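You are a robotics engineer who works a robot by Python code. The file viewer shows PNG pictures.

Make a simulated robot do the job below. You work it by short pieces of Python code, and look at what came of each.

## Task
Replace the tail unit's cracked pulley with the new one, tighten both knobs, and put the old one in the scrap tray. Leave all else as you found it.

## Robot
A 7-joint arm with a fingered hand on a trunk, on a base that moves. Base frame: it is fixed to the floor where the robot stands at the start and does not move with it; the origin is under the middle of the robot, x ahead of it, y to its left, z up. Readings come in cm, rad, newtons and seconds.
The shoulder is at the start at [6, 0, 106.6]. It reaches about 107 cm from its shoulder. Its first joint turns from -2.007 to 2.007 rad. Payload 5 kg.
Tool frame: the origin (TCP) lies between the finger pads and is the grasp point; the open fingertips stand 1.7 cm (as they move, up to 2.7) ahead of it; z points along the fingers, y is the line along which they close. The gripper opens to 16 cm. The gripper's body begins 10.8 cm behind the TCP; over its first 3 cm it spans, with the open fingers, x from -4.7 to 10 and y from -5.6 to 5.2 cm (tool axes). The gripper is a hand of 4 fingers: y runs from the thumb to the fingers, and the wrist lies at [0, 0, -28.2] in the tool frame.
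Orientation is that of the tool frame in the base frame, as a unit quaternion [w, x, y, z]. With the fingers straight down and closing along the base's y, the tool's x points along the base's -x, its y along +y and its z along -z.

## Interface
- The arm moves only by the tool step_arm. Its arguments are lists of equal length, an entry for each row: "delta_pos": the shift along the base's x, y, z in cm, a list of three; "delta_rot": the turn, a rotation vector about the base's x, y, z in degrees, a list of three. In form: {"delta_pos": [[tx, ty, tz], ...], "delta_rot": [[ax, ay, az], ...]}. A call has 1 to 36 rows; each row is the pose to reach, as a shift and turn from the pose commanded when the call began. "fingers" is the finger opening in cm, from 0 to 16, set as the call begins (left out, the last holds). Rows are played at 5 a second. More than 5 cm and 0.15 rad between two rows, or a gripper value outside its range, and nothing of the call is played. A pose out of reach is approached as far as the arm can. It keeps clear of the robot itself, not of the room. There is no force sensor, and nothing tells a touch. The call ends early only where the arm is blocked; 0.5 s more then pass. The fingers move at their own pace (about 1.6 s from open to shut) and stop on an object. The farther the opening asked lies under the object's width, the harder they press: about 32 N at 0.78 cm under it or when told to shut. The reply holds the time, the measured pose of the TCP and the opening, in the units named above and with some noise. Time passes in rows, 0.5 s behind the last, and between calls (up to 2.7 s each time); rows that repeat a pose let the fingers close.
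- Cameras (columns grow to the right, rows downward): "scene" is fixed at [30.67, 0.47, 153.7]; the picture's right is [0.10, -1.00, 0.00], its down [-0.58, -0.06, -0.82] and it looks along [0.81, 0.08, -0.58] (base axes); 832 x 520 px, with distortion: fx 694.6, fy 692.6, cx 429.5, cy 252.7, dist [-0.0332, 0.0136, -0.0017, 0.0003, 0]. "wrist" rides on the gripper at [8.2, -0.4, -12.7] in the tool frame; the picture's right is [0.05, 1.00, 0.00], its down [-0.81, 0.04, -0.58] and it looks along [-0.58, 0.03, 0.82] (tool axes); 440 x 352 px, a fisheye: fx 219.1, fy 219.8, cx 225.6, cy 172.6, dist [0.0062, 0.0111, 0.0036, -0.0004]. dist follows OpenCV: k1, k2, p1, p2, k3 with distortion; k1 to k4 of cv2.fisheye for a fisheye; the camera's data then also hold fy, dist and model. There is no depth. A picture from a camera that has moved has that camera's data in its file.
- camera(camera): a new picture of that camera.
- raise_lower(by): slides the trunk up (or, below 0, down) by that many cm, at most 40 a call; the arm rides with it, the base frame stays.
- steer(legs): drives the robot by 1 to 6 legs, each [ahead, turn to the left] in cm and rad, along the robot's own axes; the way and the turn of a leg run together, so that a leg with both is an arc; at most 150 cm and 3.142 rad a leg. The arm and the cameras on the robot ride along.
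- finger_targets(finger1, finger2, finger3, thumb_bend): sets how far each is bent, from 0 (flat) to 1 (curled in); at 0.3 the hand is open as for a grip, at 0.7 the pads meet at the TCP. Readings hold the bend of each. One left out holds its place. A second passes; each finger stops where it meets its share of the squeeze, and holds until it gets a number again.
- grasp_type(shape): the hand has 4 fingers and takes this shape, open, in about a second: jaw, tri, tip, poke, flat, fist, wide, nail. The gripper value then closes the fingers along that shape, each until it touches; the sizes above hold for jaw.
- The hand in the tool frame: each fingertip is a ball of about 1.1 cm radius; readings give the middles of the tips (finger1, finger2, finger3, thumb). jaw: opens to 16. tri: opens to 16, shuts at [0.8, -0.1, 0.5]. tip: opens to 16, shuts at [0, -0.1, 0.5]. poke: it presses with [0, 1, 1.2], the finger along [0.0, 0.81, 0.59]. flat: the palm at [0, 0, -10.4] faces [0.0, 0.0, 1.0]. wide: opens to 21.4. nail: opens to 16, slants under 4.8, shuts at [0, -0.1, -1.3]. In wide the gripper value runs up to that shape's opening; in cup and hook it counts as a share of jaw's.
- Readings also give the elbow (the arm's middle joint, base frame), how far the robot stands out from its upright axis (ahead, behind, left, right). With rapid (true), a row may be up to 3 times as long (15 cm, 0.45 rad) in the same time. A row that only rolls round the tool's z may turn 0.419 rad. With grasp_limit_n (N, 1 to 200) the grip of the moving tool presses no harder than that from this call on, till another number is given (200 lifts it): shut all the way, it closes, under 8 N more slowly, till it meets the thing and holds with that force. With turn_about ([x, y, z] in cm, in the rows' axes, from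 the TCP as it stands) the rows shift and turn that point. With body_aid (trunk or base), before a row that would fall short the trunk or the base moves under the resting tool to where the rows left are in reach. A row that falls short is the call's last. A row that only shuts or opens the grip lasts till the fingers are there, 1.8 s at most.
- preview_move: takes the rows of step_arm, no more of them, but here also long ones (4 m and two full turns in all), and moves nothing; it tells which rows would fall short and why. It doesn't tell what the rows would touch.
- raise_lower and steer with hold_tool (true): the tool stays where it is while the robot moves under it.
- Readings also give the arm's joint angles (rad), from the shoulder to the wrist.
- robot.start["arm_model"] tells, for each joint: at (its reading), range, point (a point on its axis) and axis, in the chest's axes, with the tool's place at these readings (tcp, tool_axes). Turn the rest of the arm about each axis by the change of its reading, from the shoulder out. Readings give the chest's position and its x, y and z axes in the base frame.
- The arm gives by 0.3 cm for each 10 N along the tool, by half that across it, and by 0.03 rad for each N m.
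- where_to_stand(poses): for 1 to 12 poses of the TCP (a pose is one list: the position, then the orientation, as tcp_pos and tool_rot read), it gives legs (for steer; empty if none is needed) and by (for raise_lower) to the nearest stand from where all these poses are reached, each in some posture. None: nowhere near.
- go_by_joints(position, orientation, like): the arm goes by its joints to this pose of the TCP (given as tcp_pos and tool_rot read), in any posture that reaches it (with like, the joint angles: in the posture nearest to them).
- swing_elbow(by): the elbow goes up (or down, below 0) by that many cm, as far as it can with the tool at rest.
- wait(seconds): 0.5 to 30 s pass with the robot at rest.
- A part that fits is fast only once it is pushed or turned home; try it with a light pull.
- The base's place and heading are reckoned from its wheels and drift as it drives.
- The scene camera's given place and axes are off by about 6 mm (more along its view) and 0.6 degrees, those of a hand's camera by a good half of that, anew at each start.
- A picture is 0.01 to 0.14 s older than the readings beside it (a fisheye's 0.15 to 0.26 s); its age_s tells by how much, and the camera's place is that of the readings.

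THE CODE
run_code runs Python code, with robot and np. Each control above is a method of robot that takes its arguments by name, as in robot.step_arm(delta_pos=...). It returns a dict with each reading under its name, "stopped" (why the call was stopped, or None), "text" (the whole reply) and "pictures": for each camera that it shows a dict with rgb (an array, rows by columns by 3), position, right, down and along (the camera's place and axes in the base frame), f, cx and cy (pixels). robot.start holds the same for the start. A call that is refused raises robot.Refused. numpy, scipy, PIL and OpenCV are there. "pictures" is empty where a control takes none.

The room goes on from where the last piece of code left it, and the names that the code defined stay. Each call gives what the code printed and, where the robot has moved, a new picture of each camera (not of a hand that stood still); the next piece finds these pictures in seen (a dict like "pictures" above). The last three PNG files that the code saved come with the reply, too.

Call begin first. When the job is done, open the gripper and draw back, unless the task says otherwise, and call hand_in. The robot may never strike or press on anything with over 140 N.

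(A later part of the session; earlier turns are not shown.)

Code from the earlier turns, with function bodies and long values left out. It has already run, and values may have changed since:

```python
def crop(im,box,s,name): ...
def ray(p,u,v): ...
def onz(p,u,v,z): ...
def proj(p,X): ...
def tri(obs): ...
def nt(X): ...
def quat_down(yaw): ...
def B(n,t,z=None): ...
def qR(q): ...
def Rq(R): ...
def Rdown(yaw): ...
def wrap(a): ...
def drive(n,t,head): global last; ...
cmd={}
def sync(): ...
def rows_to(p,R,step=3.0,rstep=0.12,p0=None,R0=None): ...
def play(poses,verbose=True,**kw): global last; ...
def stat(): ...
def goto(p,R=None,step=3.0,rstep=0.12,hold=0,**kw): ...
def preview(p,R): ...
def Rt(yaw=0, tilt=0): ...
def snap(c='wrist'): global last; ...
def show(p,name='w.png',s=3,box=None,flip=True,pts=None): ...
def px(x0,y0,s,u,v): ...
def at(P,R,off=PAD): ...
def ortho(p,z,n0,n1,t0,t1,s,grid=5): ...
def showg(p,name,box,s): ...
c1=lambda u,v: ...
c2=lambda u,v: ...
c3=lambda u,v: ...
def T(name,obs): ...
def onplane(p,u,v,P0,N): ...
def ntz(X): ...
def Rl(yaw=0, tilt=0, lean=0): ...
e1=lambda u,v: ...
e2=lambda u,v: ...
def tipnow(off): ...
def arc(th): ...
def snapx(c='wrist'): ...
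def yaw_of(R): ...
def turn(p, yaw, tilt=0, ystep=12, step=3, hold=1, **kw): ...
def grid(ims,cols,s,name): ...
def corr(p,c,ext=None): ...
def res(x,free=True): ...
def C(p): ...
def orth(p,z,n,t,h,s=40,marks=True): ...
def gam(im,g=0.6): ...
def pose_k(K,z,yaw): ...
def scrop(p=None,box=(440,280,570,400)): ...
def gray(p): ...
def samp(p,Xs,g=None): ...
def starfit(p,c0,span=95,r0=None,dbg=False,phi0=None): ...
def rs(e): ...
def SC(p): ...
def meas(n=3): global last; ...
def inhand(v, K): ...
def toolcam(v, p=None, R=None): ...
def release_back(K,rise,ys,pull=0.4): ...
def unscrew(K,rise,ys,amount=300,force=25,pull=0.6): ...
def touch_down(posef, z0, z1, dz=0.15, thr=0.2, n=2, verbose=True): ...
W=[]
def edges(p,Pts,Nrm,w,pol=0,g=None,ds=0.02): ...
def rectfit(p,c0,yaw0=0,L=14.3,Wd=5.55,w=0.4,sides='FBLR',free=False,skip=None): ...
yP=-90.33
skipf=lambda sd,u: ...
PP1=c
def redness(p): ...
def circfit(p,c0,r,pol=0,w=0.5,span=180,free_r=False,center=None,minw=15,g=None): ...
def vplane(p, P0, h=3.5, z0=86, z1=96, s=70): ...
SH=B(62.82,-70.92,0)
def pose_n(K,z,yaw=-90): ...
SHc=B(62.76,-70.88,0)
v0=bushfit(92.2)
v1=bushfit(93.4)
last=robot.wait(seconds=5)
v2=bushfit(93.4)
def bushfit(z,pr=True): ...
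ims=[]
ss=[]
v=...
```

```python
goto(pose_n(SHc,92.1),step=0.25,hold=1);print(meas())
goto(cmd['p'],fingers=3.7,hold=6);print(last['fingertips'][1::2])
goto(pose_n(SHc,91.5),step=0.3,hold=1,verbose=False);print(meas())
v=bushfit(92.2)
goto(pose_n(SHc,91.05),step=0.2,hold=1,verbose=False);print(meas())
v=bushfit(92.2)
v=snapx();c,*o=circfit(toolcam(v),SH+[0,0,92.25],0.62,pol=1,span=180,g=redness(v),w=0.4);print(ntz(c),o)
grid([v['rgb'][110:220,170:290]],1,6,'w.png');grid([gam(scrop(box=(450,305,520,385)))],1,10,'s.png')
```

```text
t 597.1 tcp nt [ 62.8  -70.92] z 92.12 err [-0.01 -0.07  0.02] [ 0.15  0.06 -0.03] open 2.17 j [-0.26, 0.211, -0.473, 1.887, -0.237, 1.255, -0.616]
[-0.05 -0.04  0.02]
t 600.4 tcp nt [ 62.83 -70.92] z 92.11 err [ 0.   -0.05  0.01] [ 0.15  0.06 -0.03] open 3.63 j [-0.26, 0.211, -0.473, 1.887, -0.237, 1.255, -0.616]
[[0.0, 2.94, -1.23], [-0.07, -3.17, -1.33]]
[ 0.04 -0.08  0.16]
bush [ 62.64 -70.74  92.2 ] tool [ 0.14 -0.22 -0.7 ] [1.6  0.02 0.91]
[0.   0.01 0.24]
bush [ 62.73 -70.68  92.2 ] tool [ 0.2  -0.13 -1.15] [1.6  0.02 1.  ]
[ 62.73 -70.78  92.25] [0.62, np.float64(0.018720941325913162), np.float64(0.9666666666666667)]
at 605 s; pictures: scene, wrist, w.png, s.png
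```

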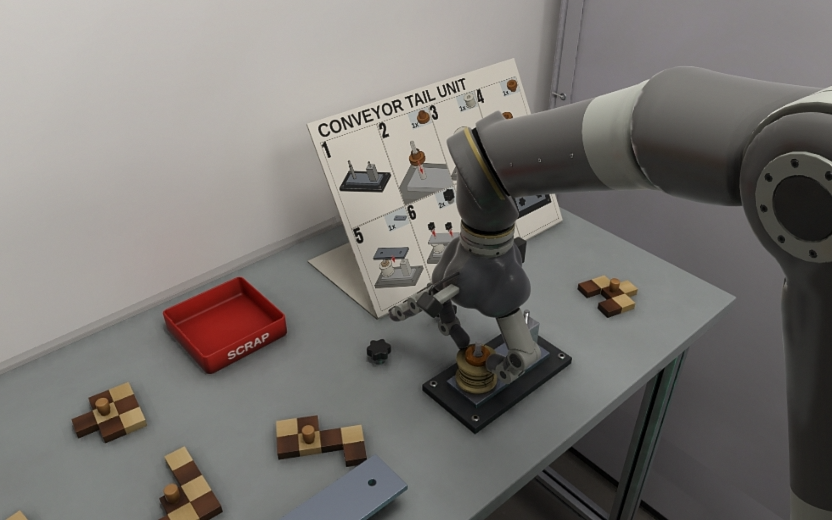

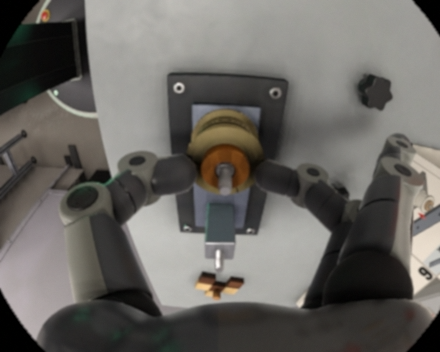

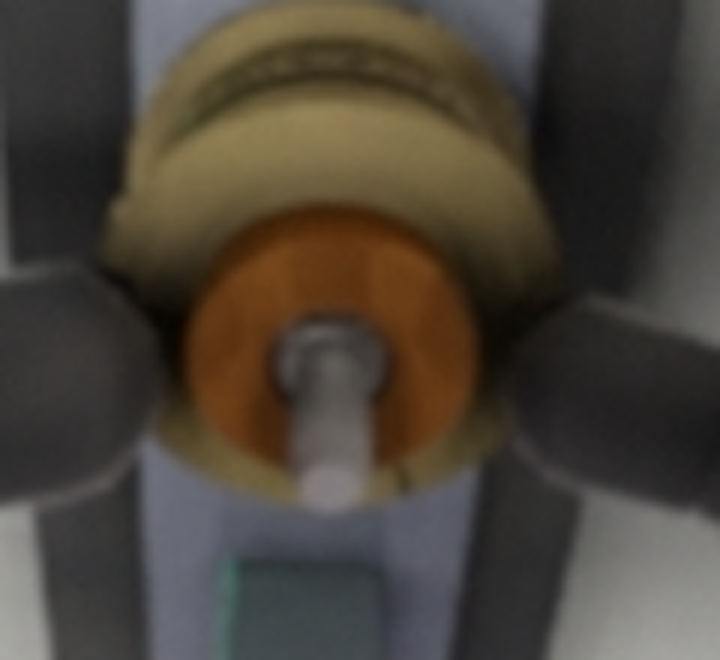

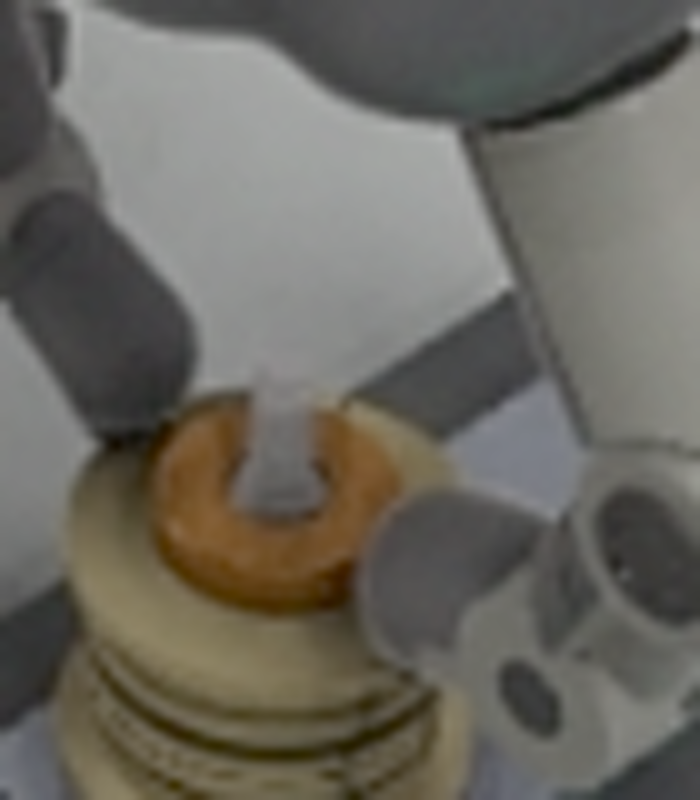

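```python
SHc=B(62.71,-70.78,0)
goto(pose_n(SHc,91.4),verbose=False);goto(pose_n(SHc,90.98),step=0.2,hold=1,verbose=False);print(meas())
goto(cmd['p'],fingers=0,grasp_limit_n=12,hold=8);print(last['fingertips'][1::2],meas())
def bush_in_hand():
    return bushfit(cmd['p'][2]+1.0)
ims=[bush_in_hand()['rgb'][110:220,170:290]];ss=[]
for dz in (0.4,0.4,0.5,1.0):
    goto(cmd['p']+[0,0,dz],step=0.1,hold=1,verbose=False);print(round(cmd['p'][2],2),last['fingertips'][1::2],meas(2))
    ims.append(bush_in_hand()['rgb'][110:220,170:290]);ss.append(gam(scrop(box=(450,305,520,385))))
grid(ims,5,2.5,'w.png');grid(ss,4,5,'s.png')
```

```text
[ 0.12 -0.12  0.32]
t 609.5 tcp nt [ 62.96 -70.9 ] z 91.27 err [0.19 0.03 0.29] [ 0.21 -0.09 -0.03] open 2.62 j [-0.258, 0.22, -0.468, 1.902, -0.222, 1.225, -0.609]
[[0.0, 2.26, -1.22], [-0.03, -2.59, -1.44]] [ 0.15 -0.12  0.29]
bush [ 62.65 -70.81  91.98] tool [-0.03 -0.16 -1.  ] [1.6  0.02 0.97]
91.38 [[-0.04, 2.14, -1.17], [-0.02, -2.59, -1.38]] [0.05 0.06 0.1 ]
bush [ 62.62 -70.59  92.38] tool [ 0.19 -0.19 -1.  ] [1.6  0.03 0.94]
91.78 [[-0.04, 2.14, -1.17], [-0.02, -2.44, -1.39]] [ 0.01 -0.18  0.06]
bush [ 62.55 -70.85  92.78] tool [-0.07 -0.26 -1.  ] [1.6  0.08 1.  ]
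92.28 [[-0.01, 2.03, -1.2], [-0.04, -2.56, -1.33]] [ 0.08 -0.27  0.08]
bush [ 62.66 -70.35  93.28] tool [ 0.43 -0.15 -1.  ] [1.6  0.04 1.  ]
93.28 [[-0.01, 2.03, -1.2], [-0.04, -2.56, -1.33]] [ 0.07 -0.04 -0.03]
bush [ 62.65 -70.32  94.28] tool [ 0.46 -0.16 -1.  ] [1.6  0.03 1.  ]
at 621 s; pictures: scene, wrist, w.png, s.png
```

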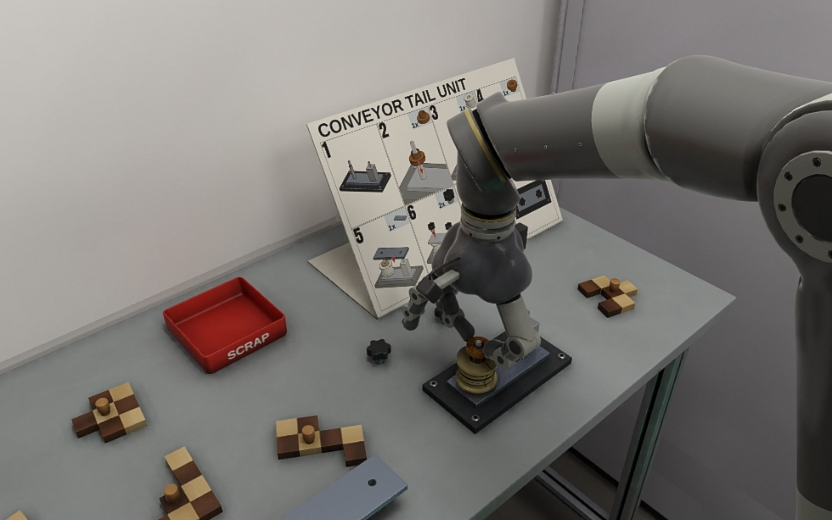

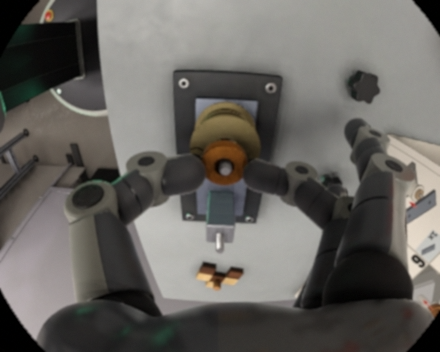

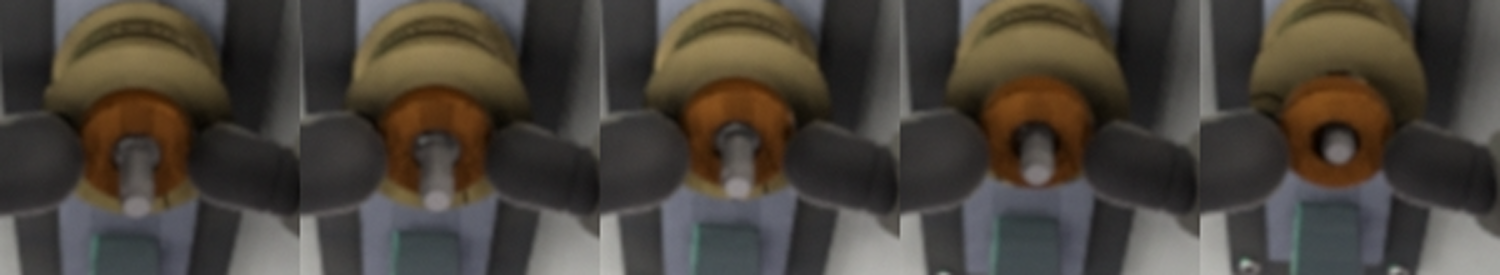

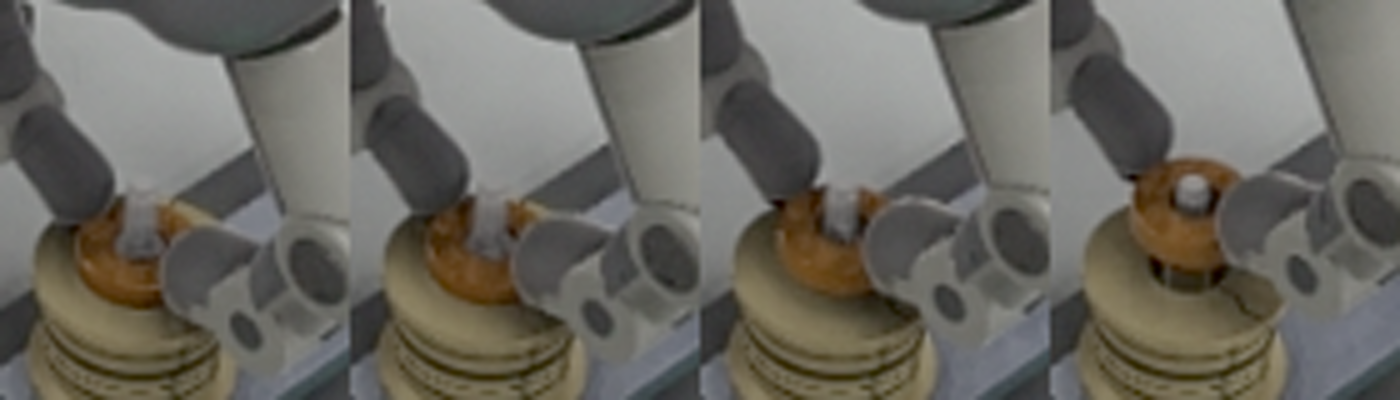

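```python
def bush3d(z0):
    v=snapx();S=snap('scene');best=[]
    for z in np.arange(z0-0.8,z0+0.81,0.1):
        P0=np.array([cmd['p'][0],cmd['p'][1],z])
        c1,*o1=circfit(toolcam(v),P0,1.6,pol=-1,span=65,g=redness(v),w=0.5)
        c2,*o2=circfit(SC(S),P0,1.6,pol=-1,span=50,center=25,g=redness(S),w=0.5)
        best.append((np.linalg.norm(c1-c2),z,ntz(c1),ntz(c2)))
    b=min(best,key=lambda x:x[0]);print('bush3d',round(b[0],2),b[2],b[3],'above tcp %.2f'%(b[1]-cmd['p'][2]));return b
bush3d(93.8)
p0=cmd['p'].copy();R=cmd['R']
play([(p0+[0,0,d],R) for d in (0.6,0,0.6,0,0.6,0,0.6,0,0)])
last=robot.wait(seconds=8);print(last['fingertips'][1::2])
v=bush_in_hand();bush3d(93.8)
grid([v['rgb'][110:220,170:290]],1,6,'w.png');grid([gam(scrop(box=(450,305,520,385)))],1,10,'s.png')
```

```text
bush3d 0.07 [ 62.65 -70.54  94.  ] [ 62.61 -70.6   94.  ] above tcp 0.72
t 622.5 tcp nt [ 62.89 -70.83] z 93.29 err [0.09 0.03 0.01] [ 0.11 -0.04 -0.03] open 2.17 j [-0.258, 0.194, -0.466, 1.873, -0.26, 1.288, -0.616]
[[0.01, 2.19, -1.11], [-0.08, -2.5, -1.31]]
bush [ 62.65 -70.31  94.28] tool [ 0.47 -0.16 -1.  ] [1.6  0.03 1.  ]
bush3d 0.11 [ 62.67 -70.62  93.9 ] [ 62.68 -70.72  93.9 ] above tcp 0.62
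at 631 s; pictures: scene, wrist, w.png, s.png
```

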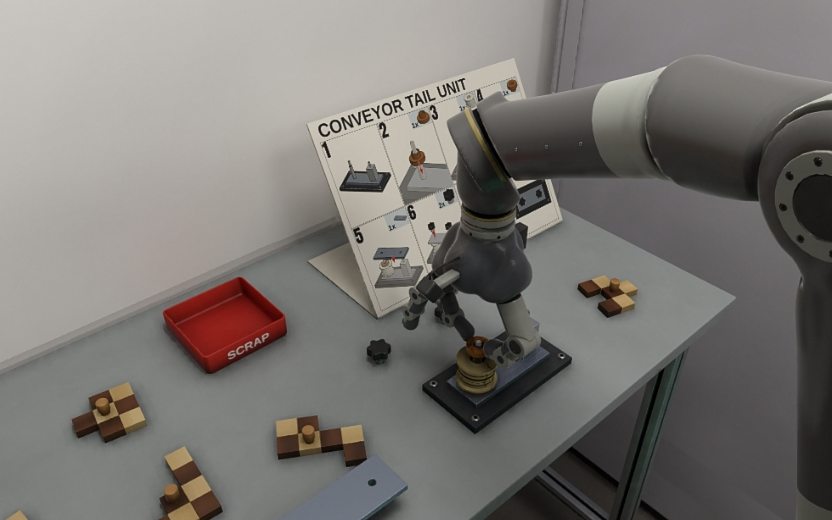

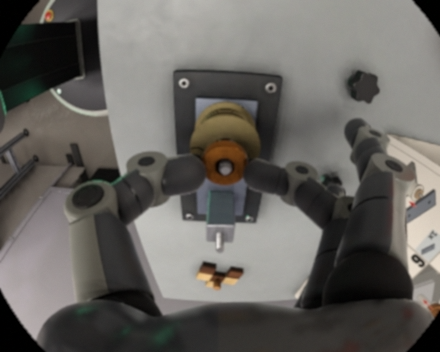

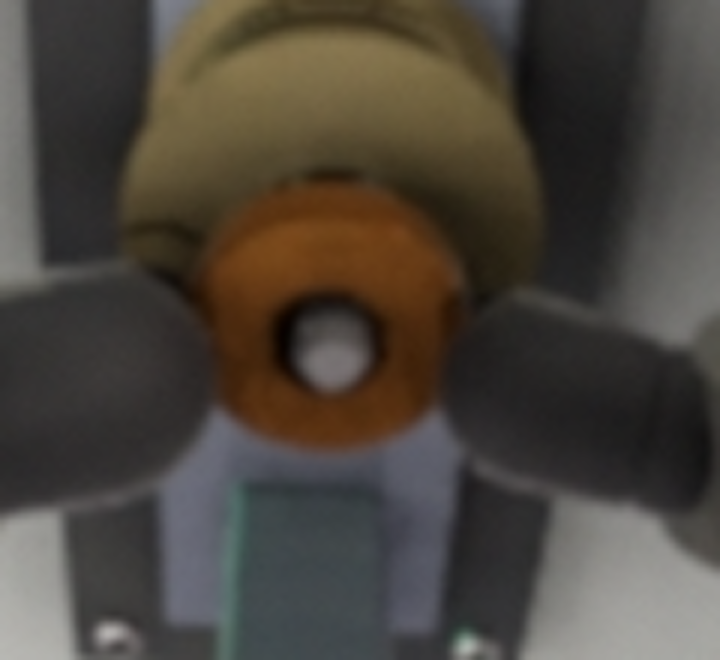

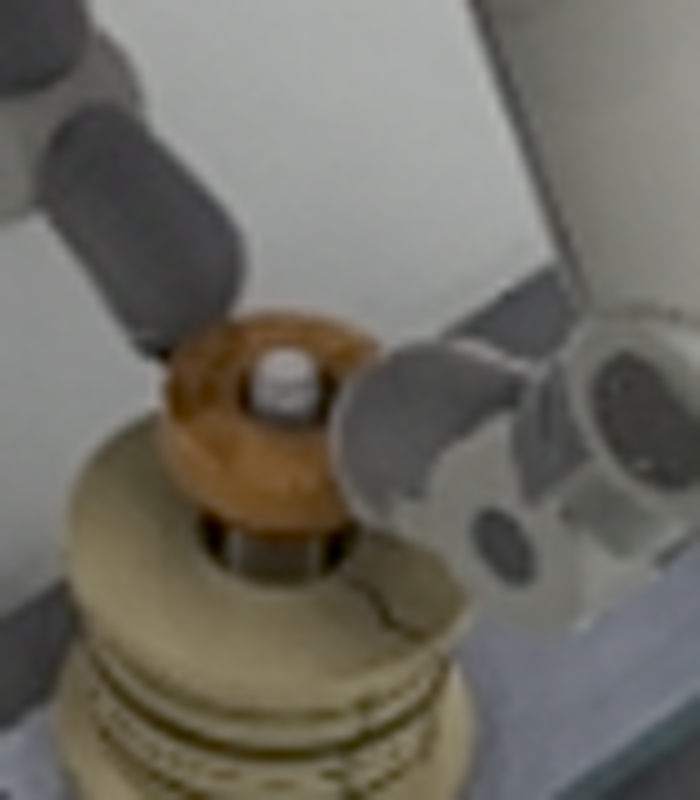

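```python
goto(pose_n(SHc,96.1),step=0.4,hold=1);v=bush_in_hand()
DK=B(-0.05,-8.93,0)
PLc=SHc+DK
goto(pose_n(PLc,96.1),step=0.7,hold=2);v=bush_in_hand()
grid([v['rgb'][90:220,160:300]],1,6,'w.png');S=snap('scene');grid([gam(scrop(S,box=(490,265,570,365)))],1,9,'s.png')
```

```text
t 632.4 tcp nt [ 62.96 -70.8 ] z 96.12 err [0.12 0.1  0.02] [ 0.21 -0.09 -0.03] open 2.18 j [-0.262, 0.168, -0.464, 1.827, -0.305, 1.374, -0.632]
bush [ 62.62 -70.35  97.1 ] tool [ 0.43 -0.19 -1.  ] [1.6  0.04 1.  ]
t 635.5 tcp nt [ 62.74 -79.73] z 96.21 err [-0.01 -0.03  0.11] [ 0.15  0.06 -0.03] open 2.18 j [-0.11, 0.232, -0.517, 1.759, -0.272, 1.396, -0.852]
bush [ 62.59 -79.2   97.1 ] tool [ 0.51 -0.17 -1.  ] [1.6  0.03 1.  ]
at 636 s; pictures: scene, wrist, w.png, s.png
```

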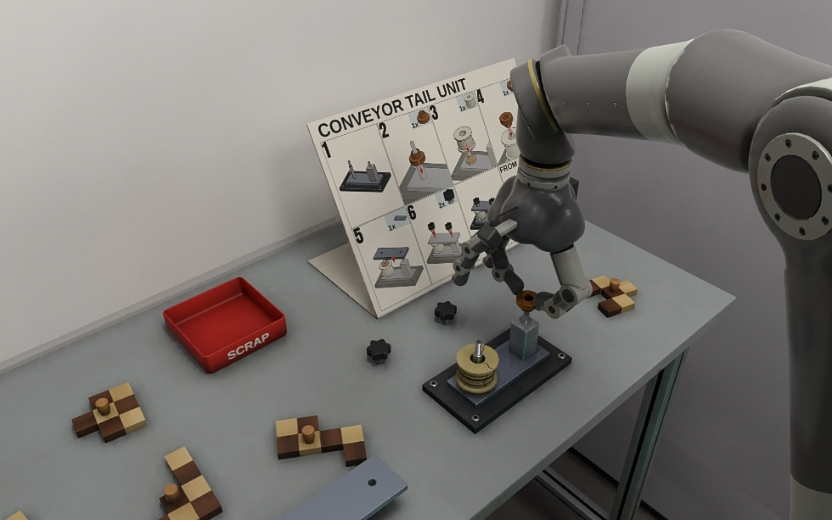

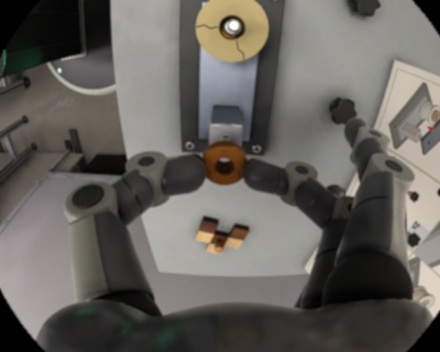

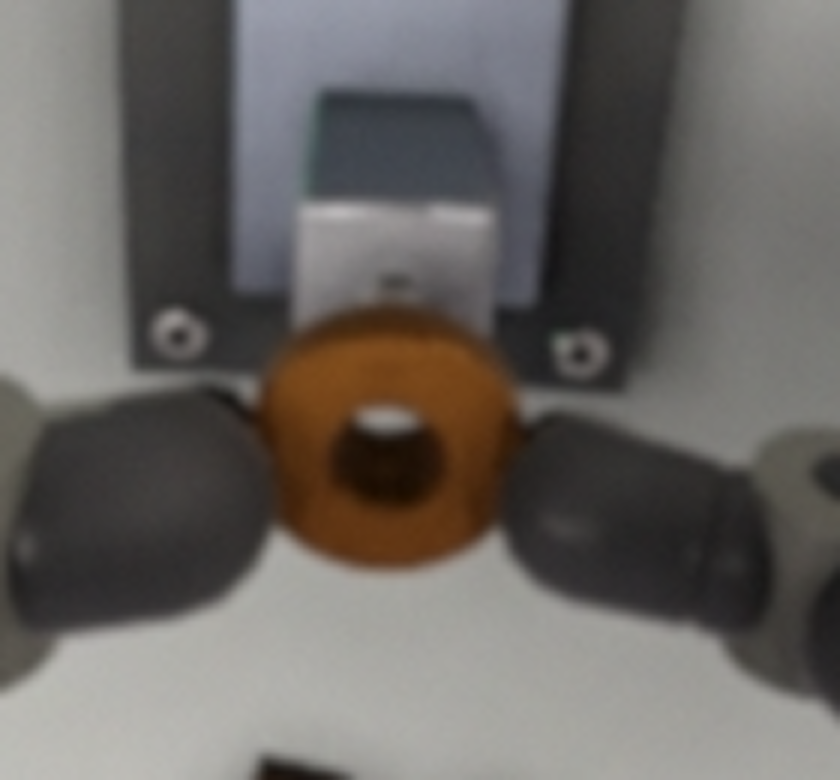

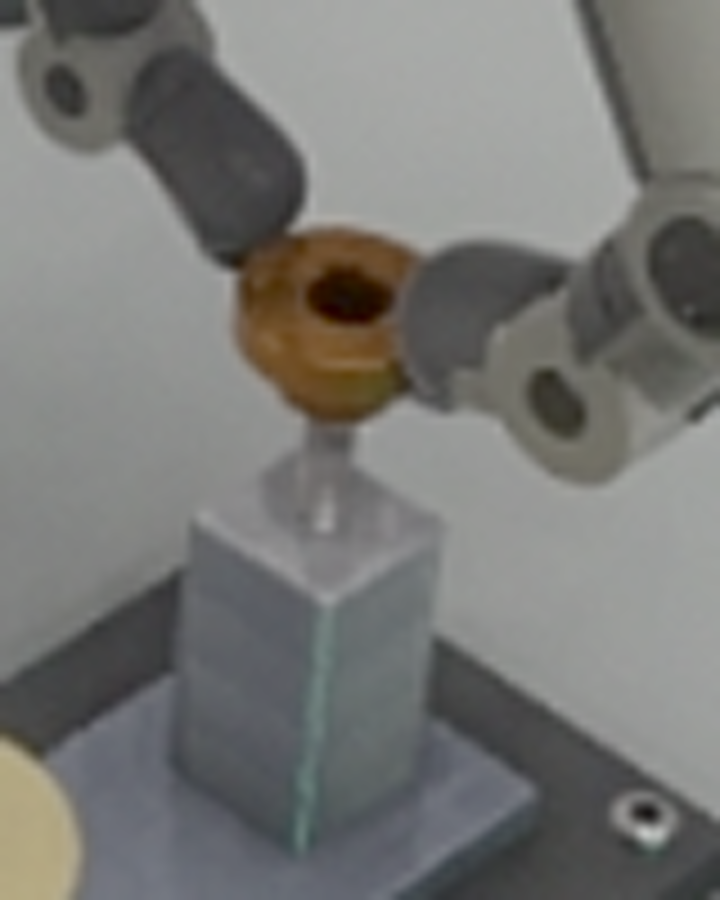

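```python
goto(pose_n(PLc,94.4),step=0.25,hold=1);print(meas(2));v=bush_in_hand()
zc=touch_down(lambda z:pose_n(PLc,z),94.0,92.8,dz=0.12,thr=0.17);print(last['fingertips'][1::2])
v=bush_in_hand()
grid([v['rgb'][90:220,160:300]],1,6,'w.png');S=snap('scene');grid([gam(scrop(S,box=(490,265,570,365)))],1,9,'s.png')
```

```text
t 637.2 tcp nt [ 62.85 -79.83] z 94.40 err [ 0.15 -0.02  0.  ] [ 0.15  0.06 -0.03] open 2.18 j [-0.105, 0.248, -0.511, 1.785, -0.246, 1.347, -0.841]
[ 0.08 -0.12  0.03]
bush [ 62.6  -79.21  95.4 ] tool [ 0.5  -0.16 -1.  ] [1.6  0.03 1.  ]
contact: cmd 93.28 stop 93.48 e0 0.04 [-0.08 -0.1   0.24] [(93.88, np.float64(-0.09)), (93.76, np.float64(0.01)), (93.64, np.float64(0.11)), (93.52, np.float64(-0.01)), (93.4, np.float64(0.1)), (93.28, np.float64(0.2))]
[[0.02, 2.23, -1.22], [0.02, -2.52, -1.41]]
bush [ 62.59 -79.22  94.28] tool [ 0.49 -0.17 -1.  ] [1.6  0.02 1.  ]
at 645 s; pictures: scene, wrist, w.png, s.png
```

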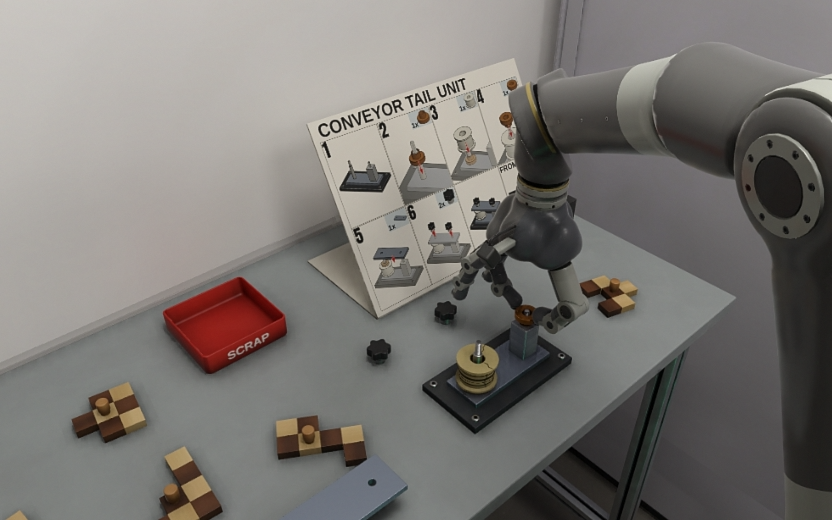

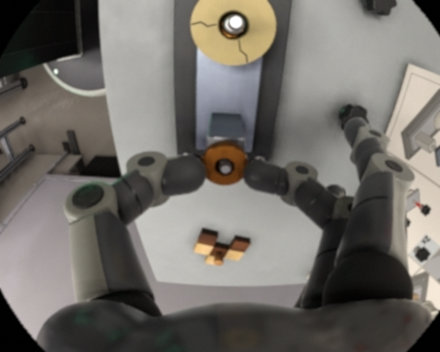

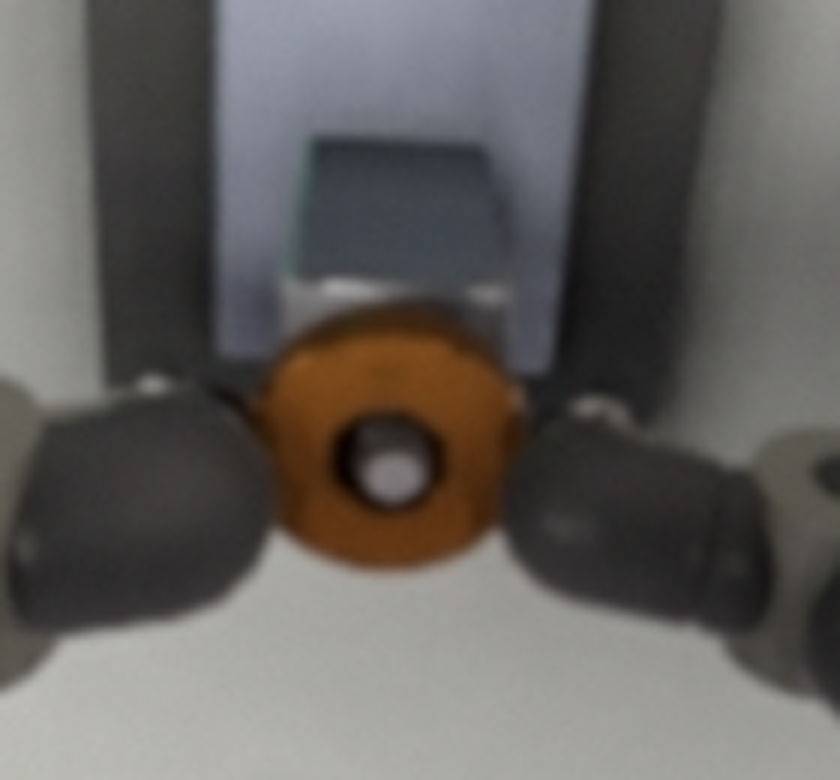

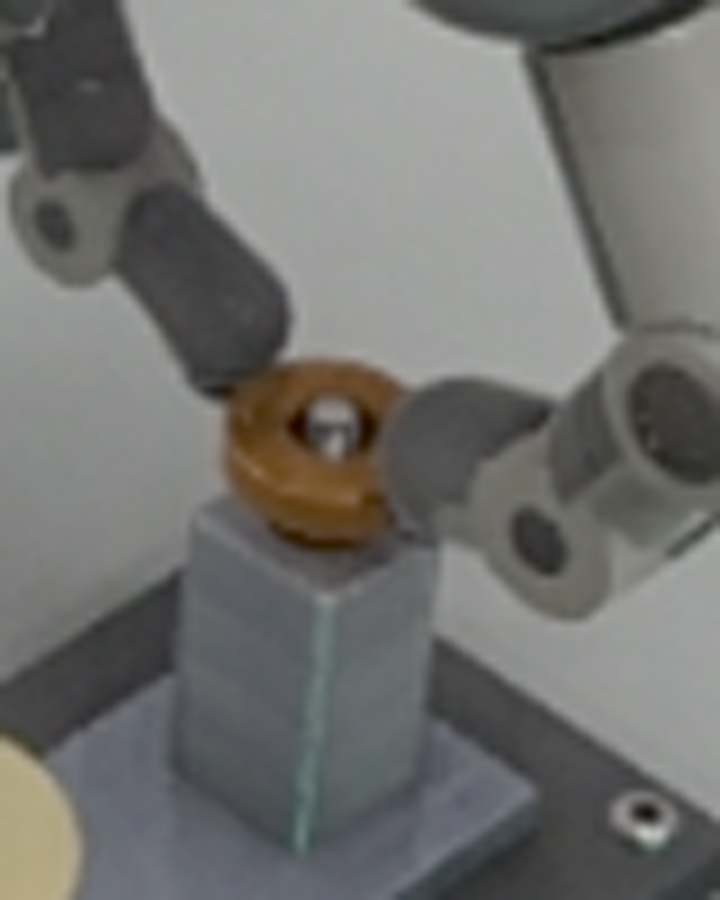

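```python
goto(pose_n(PLc,93.42),hold=1,verbose=False)
goto(cmd['p'],fingers=4.3,hold=8)
goto(pose_n(PLc,95),step=0.5,verbose=False)
goto(pose_n(SHc,101),step=1.5,verbose=False)
last=robot.grasp_type(shape='jaw')
goto(cmd['p'],fingers=8,hold=6,grasp_limit_n=15)
goto(pose_k(SH,95,-90)[0],step=1.5,hold=2)
v=snapx();c,*o=circfit(toolcam(v),SH+[0,0,91.35],2.72,span=100,w=0.4);print('pulley',ntz(c),np.round(o,2))
goto(pose_k(SH,89.4,-90)[0],step=1,hold=2);print(meas())
v=snapx();c,*o=circfit(toolcam(v),SH+[0,0,91.35],2.72,span=100,w=0.4);print('pulley',ntz(c),np.round(o,2))
grid([v['rgb'][90:240,140:320]],1,5,'w.png');grid([gam(scrop(box=(420,280,580,420)))],1,6,'s.png')
```

```text
t 648.6 tcp nt [ 62.8  -79.86] z 93.58 err [ 0.13 -0.08  0.16] [ 0.15  0.06 -0.03] open 4.14 j [-0.101, 0.257, -0.51, 1.801, -0.229, 1.318, -0.838]
t 655.9 tcp nt [ 62.88 -70.87] z 101.10 err [ 0.11 -0.01  0.1 ] [ 0.15  0.06 -0.03] open 8.0 j [-0.243, 0.131, -0.44, 1.74, -0.386, 1.524, -0.667]
t 657.2 tcp nt [ 62.95 -70.87] z 95.67 err [0.02 0.09 0.12] [ 0.15  0.06 -0.03] open 8.0 j [-0.23, 0.173, -0.433, 1.836, -0.302, 1.356, -0.625]
pulley [ 62.71 -70.93  91.35] [2.72 0.04 1.  ]
t 658.9 tcp nt [ 62.95 -70.96] z 90.04 err [0.09 0.03 0.09] [ 0.15  0.06 -0.03] open 8.0 j [-0.262, 0.236, -0.478, 1.918, -0.199, 1.194, -0.613]
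[ 0.07 -0.04  0.1 ]
pulley [ 62.75 -70.86  91.35] [2.72 0.02 0.98]
at 660 s; pictures: scene, wrist, w.png, s.png
```

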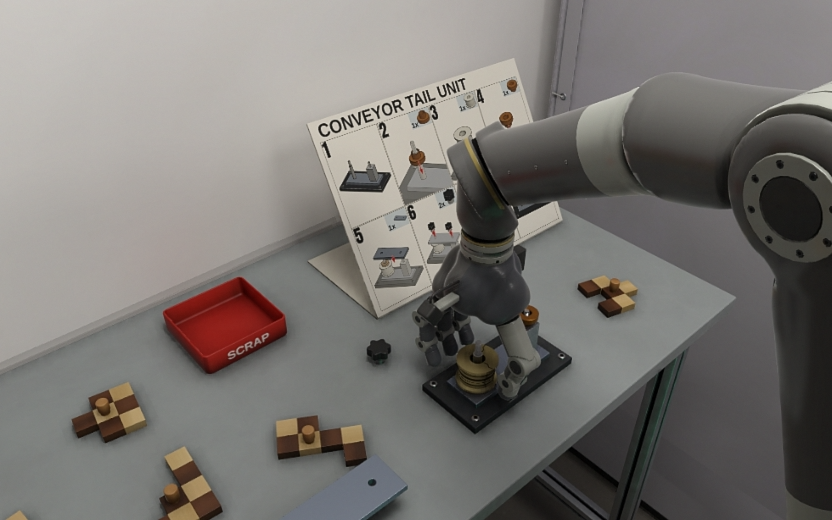

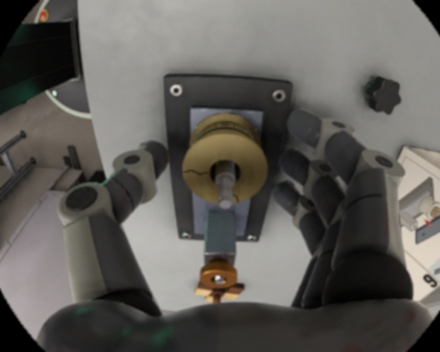

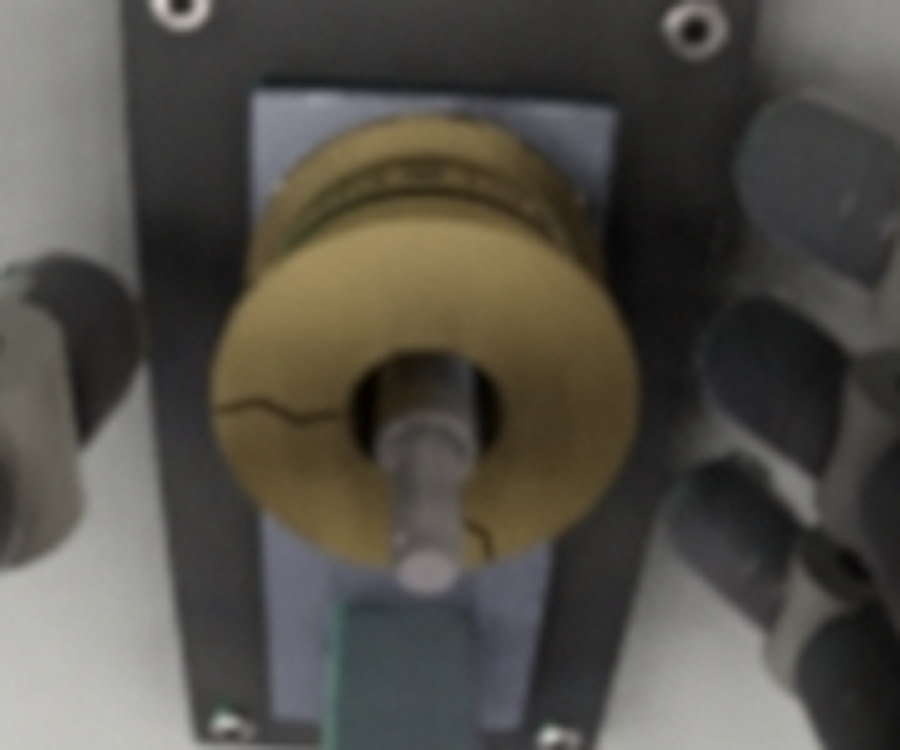

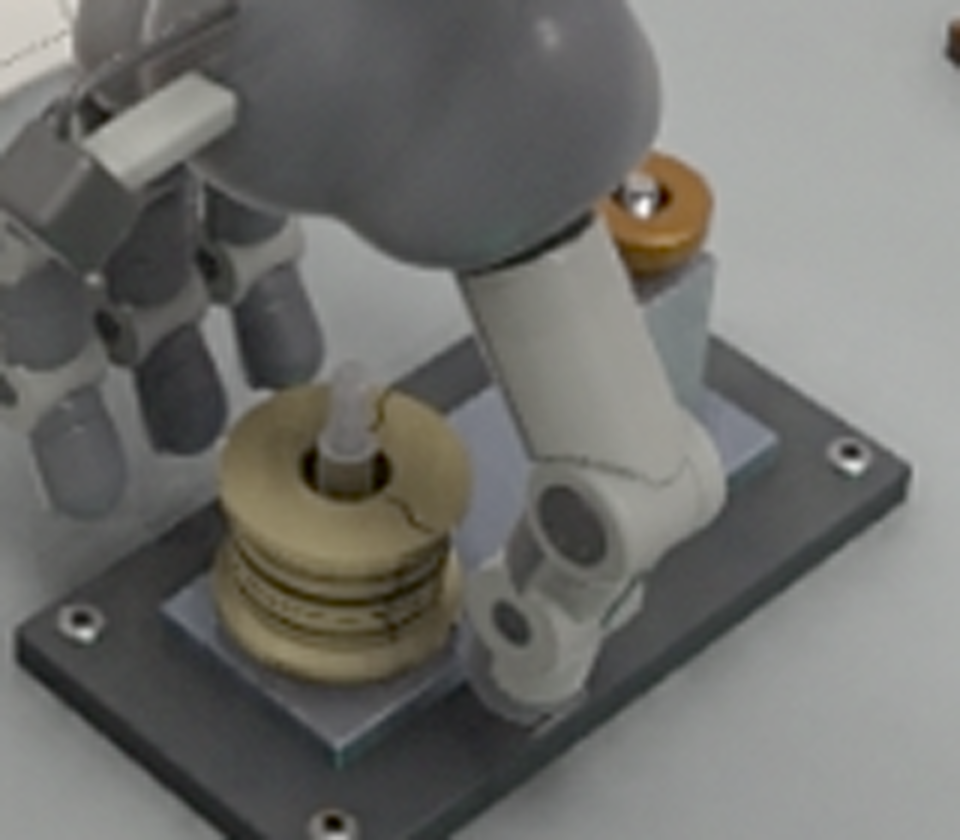

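```python
SHp=B(62.76,-70.9,0)
goto(pose_k(SHp,89.35,-90)[0],verbose=False)
goto(cmd['p'],fingers=0,grasp_limit_n=12,hold=8);last=robot.wait(seconds=1);print(last['fingertips'],meas())
def pul_in_hand(dz=1.4):
    v=snapx();c,*o=circfit(toolcam(v),cmd['p']+[0,0,dz],2.72,span=100,w=0.5);loc=cmd['R'].inv().apply(c-cmd['p'])
    print('pulley',ntz(c),'tool',loc,np.round(o,2));v['loc']=loc;return v
VOLD=pul_in_hand();ss=[]
for dz in (1.0,1.5,2.0):
    goto(cmd['p']+[0,0,dz],step=0.25,hold=1,verbose=False);e=meas(2);print(e)
    v=pul_in_hand();ss.append(gam(scrop(box=(440,310,520,410))))
    if e[2]<-0.35:break
grid(ss,3,6,'s.png')
```

```text
t 664.2 tcp nt [ 62.89 -70.91] z 90.01 err [0.06 0.05 0.11] [ 0.21 -0.09 -0.03] open 2.86 j [-0.262, 0.234, -0.478, 1.92, -0.199, 1.19, -0.611]
[[3.03, 0.99, 0.63], [0.03, 3.18, 0.65], [-2.97, 0.71, 0.54], [-0.03, -3.27, 0.38]] [ 0.07 -0.    0.12]
pulley [ 62.8  -70.99  91.3 ] tool [-0.09 -0.01 -1.4 ] [2.72 0.04 1.  ]
[ 0.08 -0.06  0.18]
pulley [ 62.85 -71.01  92.3 ] tool [-0.11  0.04 -1.4 ] [2.72 0.02 0.96]
[ 0.07 -0.02  0.12]
pulley [ 62.83 -71.02  93.8 ] tool [-0.12  0.02 -1.4 ] [2.72 0.02 1.  ]
[-0.05 -0.23 -0.01]
pulley [ 62.84 -71.    95.8 ] tool [-0.1   0.03 -1.4 ] [2.72 0.02 1.  ]
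at 673 s; pictures: scene, wrist, s.png
```

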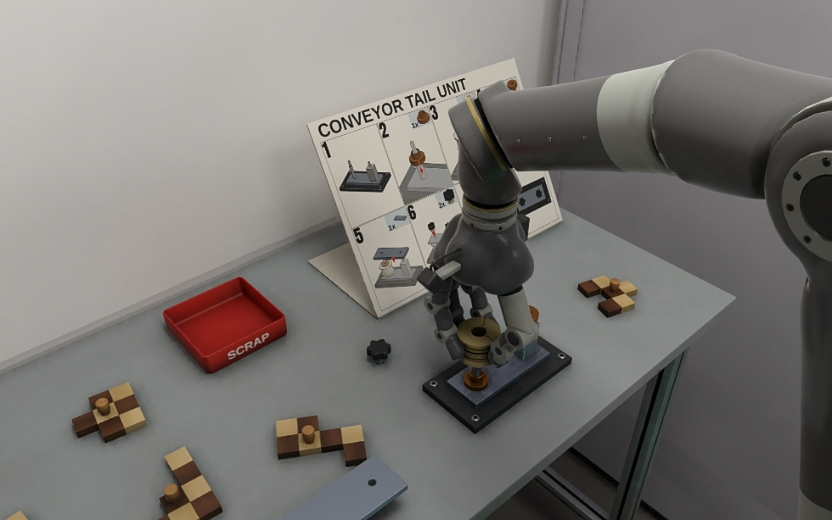

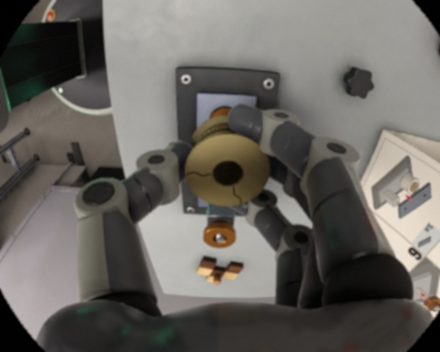

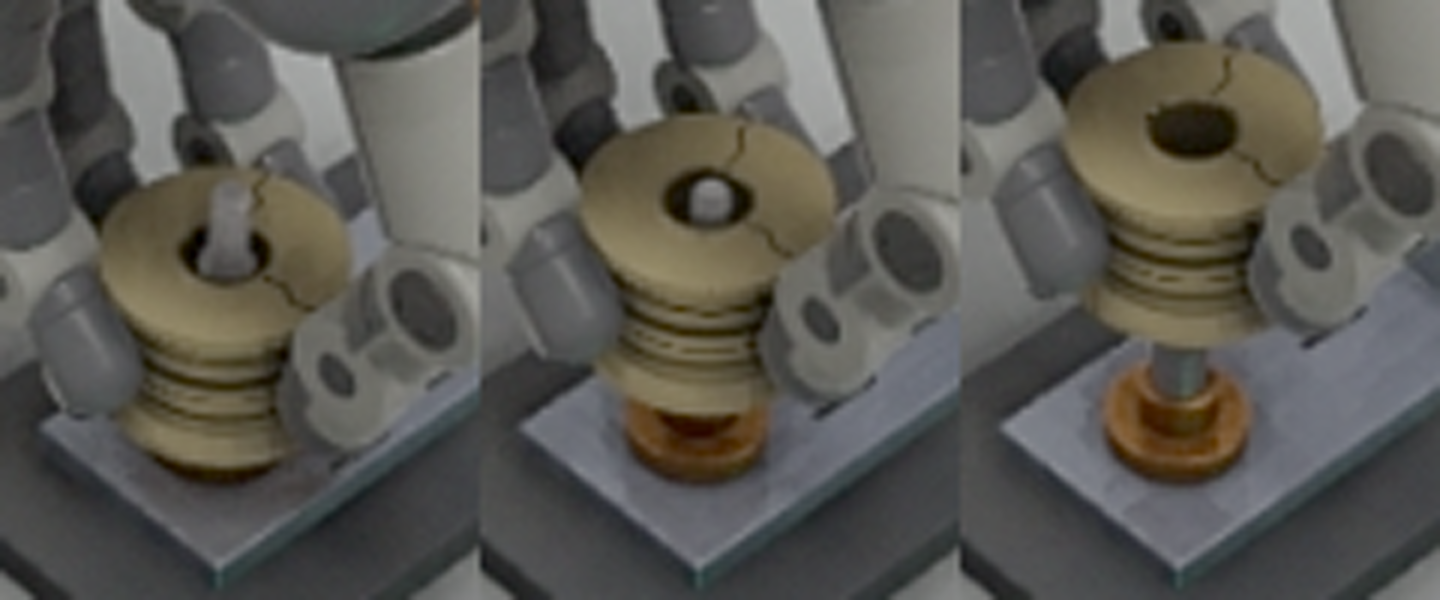

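```python
print('L piece',ntz(onz(C(W[3]),310,30,86)),ntz(onz(C(W[3]),316,2,86)))
goto(pose_k(SHp,97.6,-90)[0],step=0.4,hold=1)
OP=B(57.5,-30,0)
goto(pose_k(B(60,-55,0),97.6,-90)[0],step=1.5,verbose=False)
goto(pose_k(OP,95,-90)[0],step=1.5,hold=1)
v=pul_in_hand();show(v,'w.png',2.5)
```

```text
L piece [ 68.72 -36.89  86.  ] [ 69.04 -33.52  86.  ]
t 675.1 tcp nt [ 62.85 -70.87] z 98.25 err [0.   0.05 0.1 ] [ 0.21 -0.09 -0.03] open 2.64 j [-0.271, 0.152, -0.476, 1.794, -0.335, 1.433, -0.649]
t 681.7 tcp nt [ 57.51 -30.07] z 95.66 err [ 0.03 -0.07  0.11] [ 0.02  0.36 -0.03] open 2.65 j [-0.792, 0.293, -0.136, 1.656, -0.356, 1.415, 0.229]
pulley [ 57.58 -30.08  96.95] tool [-0.08  0.03 -1.4 ] [2.72 0.02 1.  ]
at 682 s; pictures: scene, wrist, w.png
```

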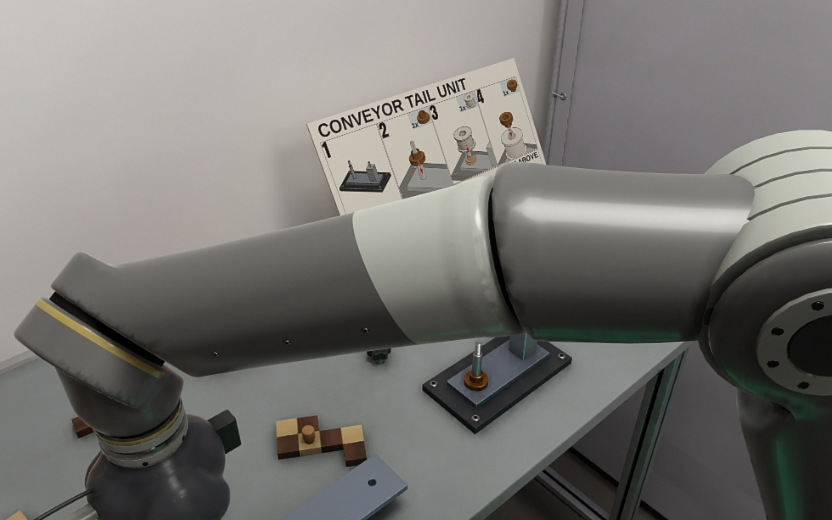

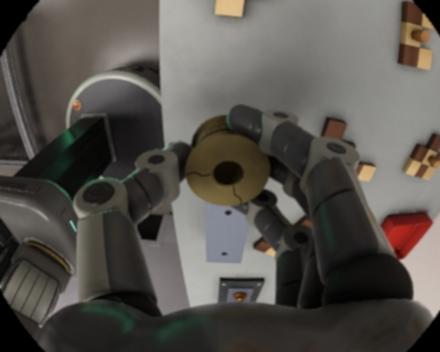

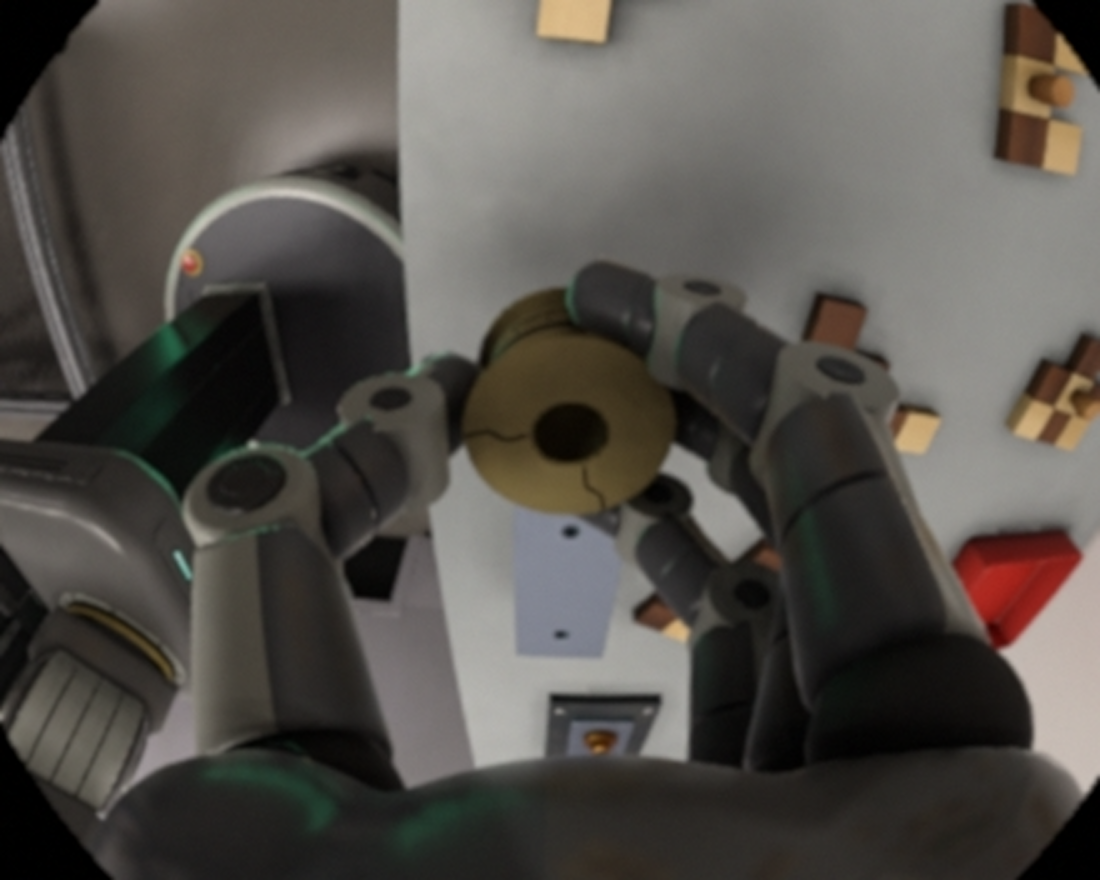

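```python
goto(pose_k(OP,88.2,-90)[0],step=1)
zc=touch_down(lambda z:pose_k(OP,z,-90)[0],87.4,86.3)
assert zc is not None
goto(pose_k(OP,zc-0.03,-90)[0],hold=1,verbose=False)
goto(cmd['p'],fingers=8,hold=8)
goto(pose_k(OP,93,-90)[0],step=1,hold=1)
v=snapx();OPc,*o=circfit(toolcam(v),OP+[0,0,88.85],2.72,span=100,w=0.5);print('old',ntz(OPc),np.round(o,2))
goto(pose_k(PP1,93,yP)[0],step=2,hold=2)
v=snapx();c,*o=rectfit(toolcam(v),PP1,L=14.4,Wd=5.6,skip=skipf);print(ntz(c),np.round(o,2))
PP1c=c
```

```text
t 683.5 tcp nt [ 57.56 -30.08] z 88.81 err [ 0.07 -0.04  0.06] [ 0.06  0.47 -0.03] open 2.65 j [-0.78, 0.354, -0.124, 1.756, -0.278, 1.216, 0.288]
contact: cmd 86.30 stop 86.52 e0 0.12 [-0.   -0.09  0.34] [(87.25, np.float64(-0.1)), (87.1, np.float64(-0.14)), (86.95, np.float64(-0.05)), (86.8, np.float64(-0.05)), (86.65, np.float64(0.0)), (86.5, np.float64(0.07)), (86.35, np.float64(0.18)), (86.3, np.float64(0.22))]
t 697.6 tcp nt [ 57.55 -30.08] z 87.18 err [ 0.06 -0.05  0.14] [ 0.13  0.32 -0.03] open 8.14 j [-0.777, 0.374, -0.122, 1.772, -0.26, 1.171, 0.3]
t 699.4 tcp nt [ 57.63 -29.96] z 93.60 err [0.03 0.09 0.05] [ 0.13  0.32 -0.03] open 8.13 j [-0.778, 0.307, -0.122, 1.691, -0.335, 1.353, 0.25]
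old [ 57.95 -30.01  88.85] [2.72 0.02 1.  ]
t 701.5 tcp nt [ 58.26 -45.67] z 93.68 err [ 0.   -0.06  0.13] [ 0.21  0.53 -0.03] open 8.13 j [-0.586, 0.134, -0.208, 1.923, -0.318, 1.281, -0.005]
[ 58.3  -45.54  89.55] [-0.62 14.4   5.6   0.01]
at 701 s; pictures: scene, wrist
```

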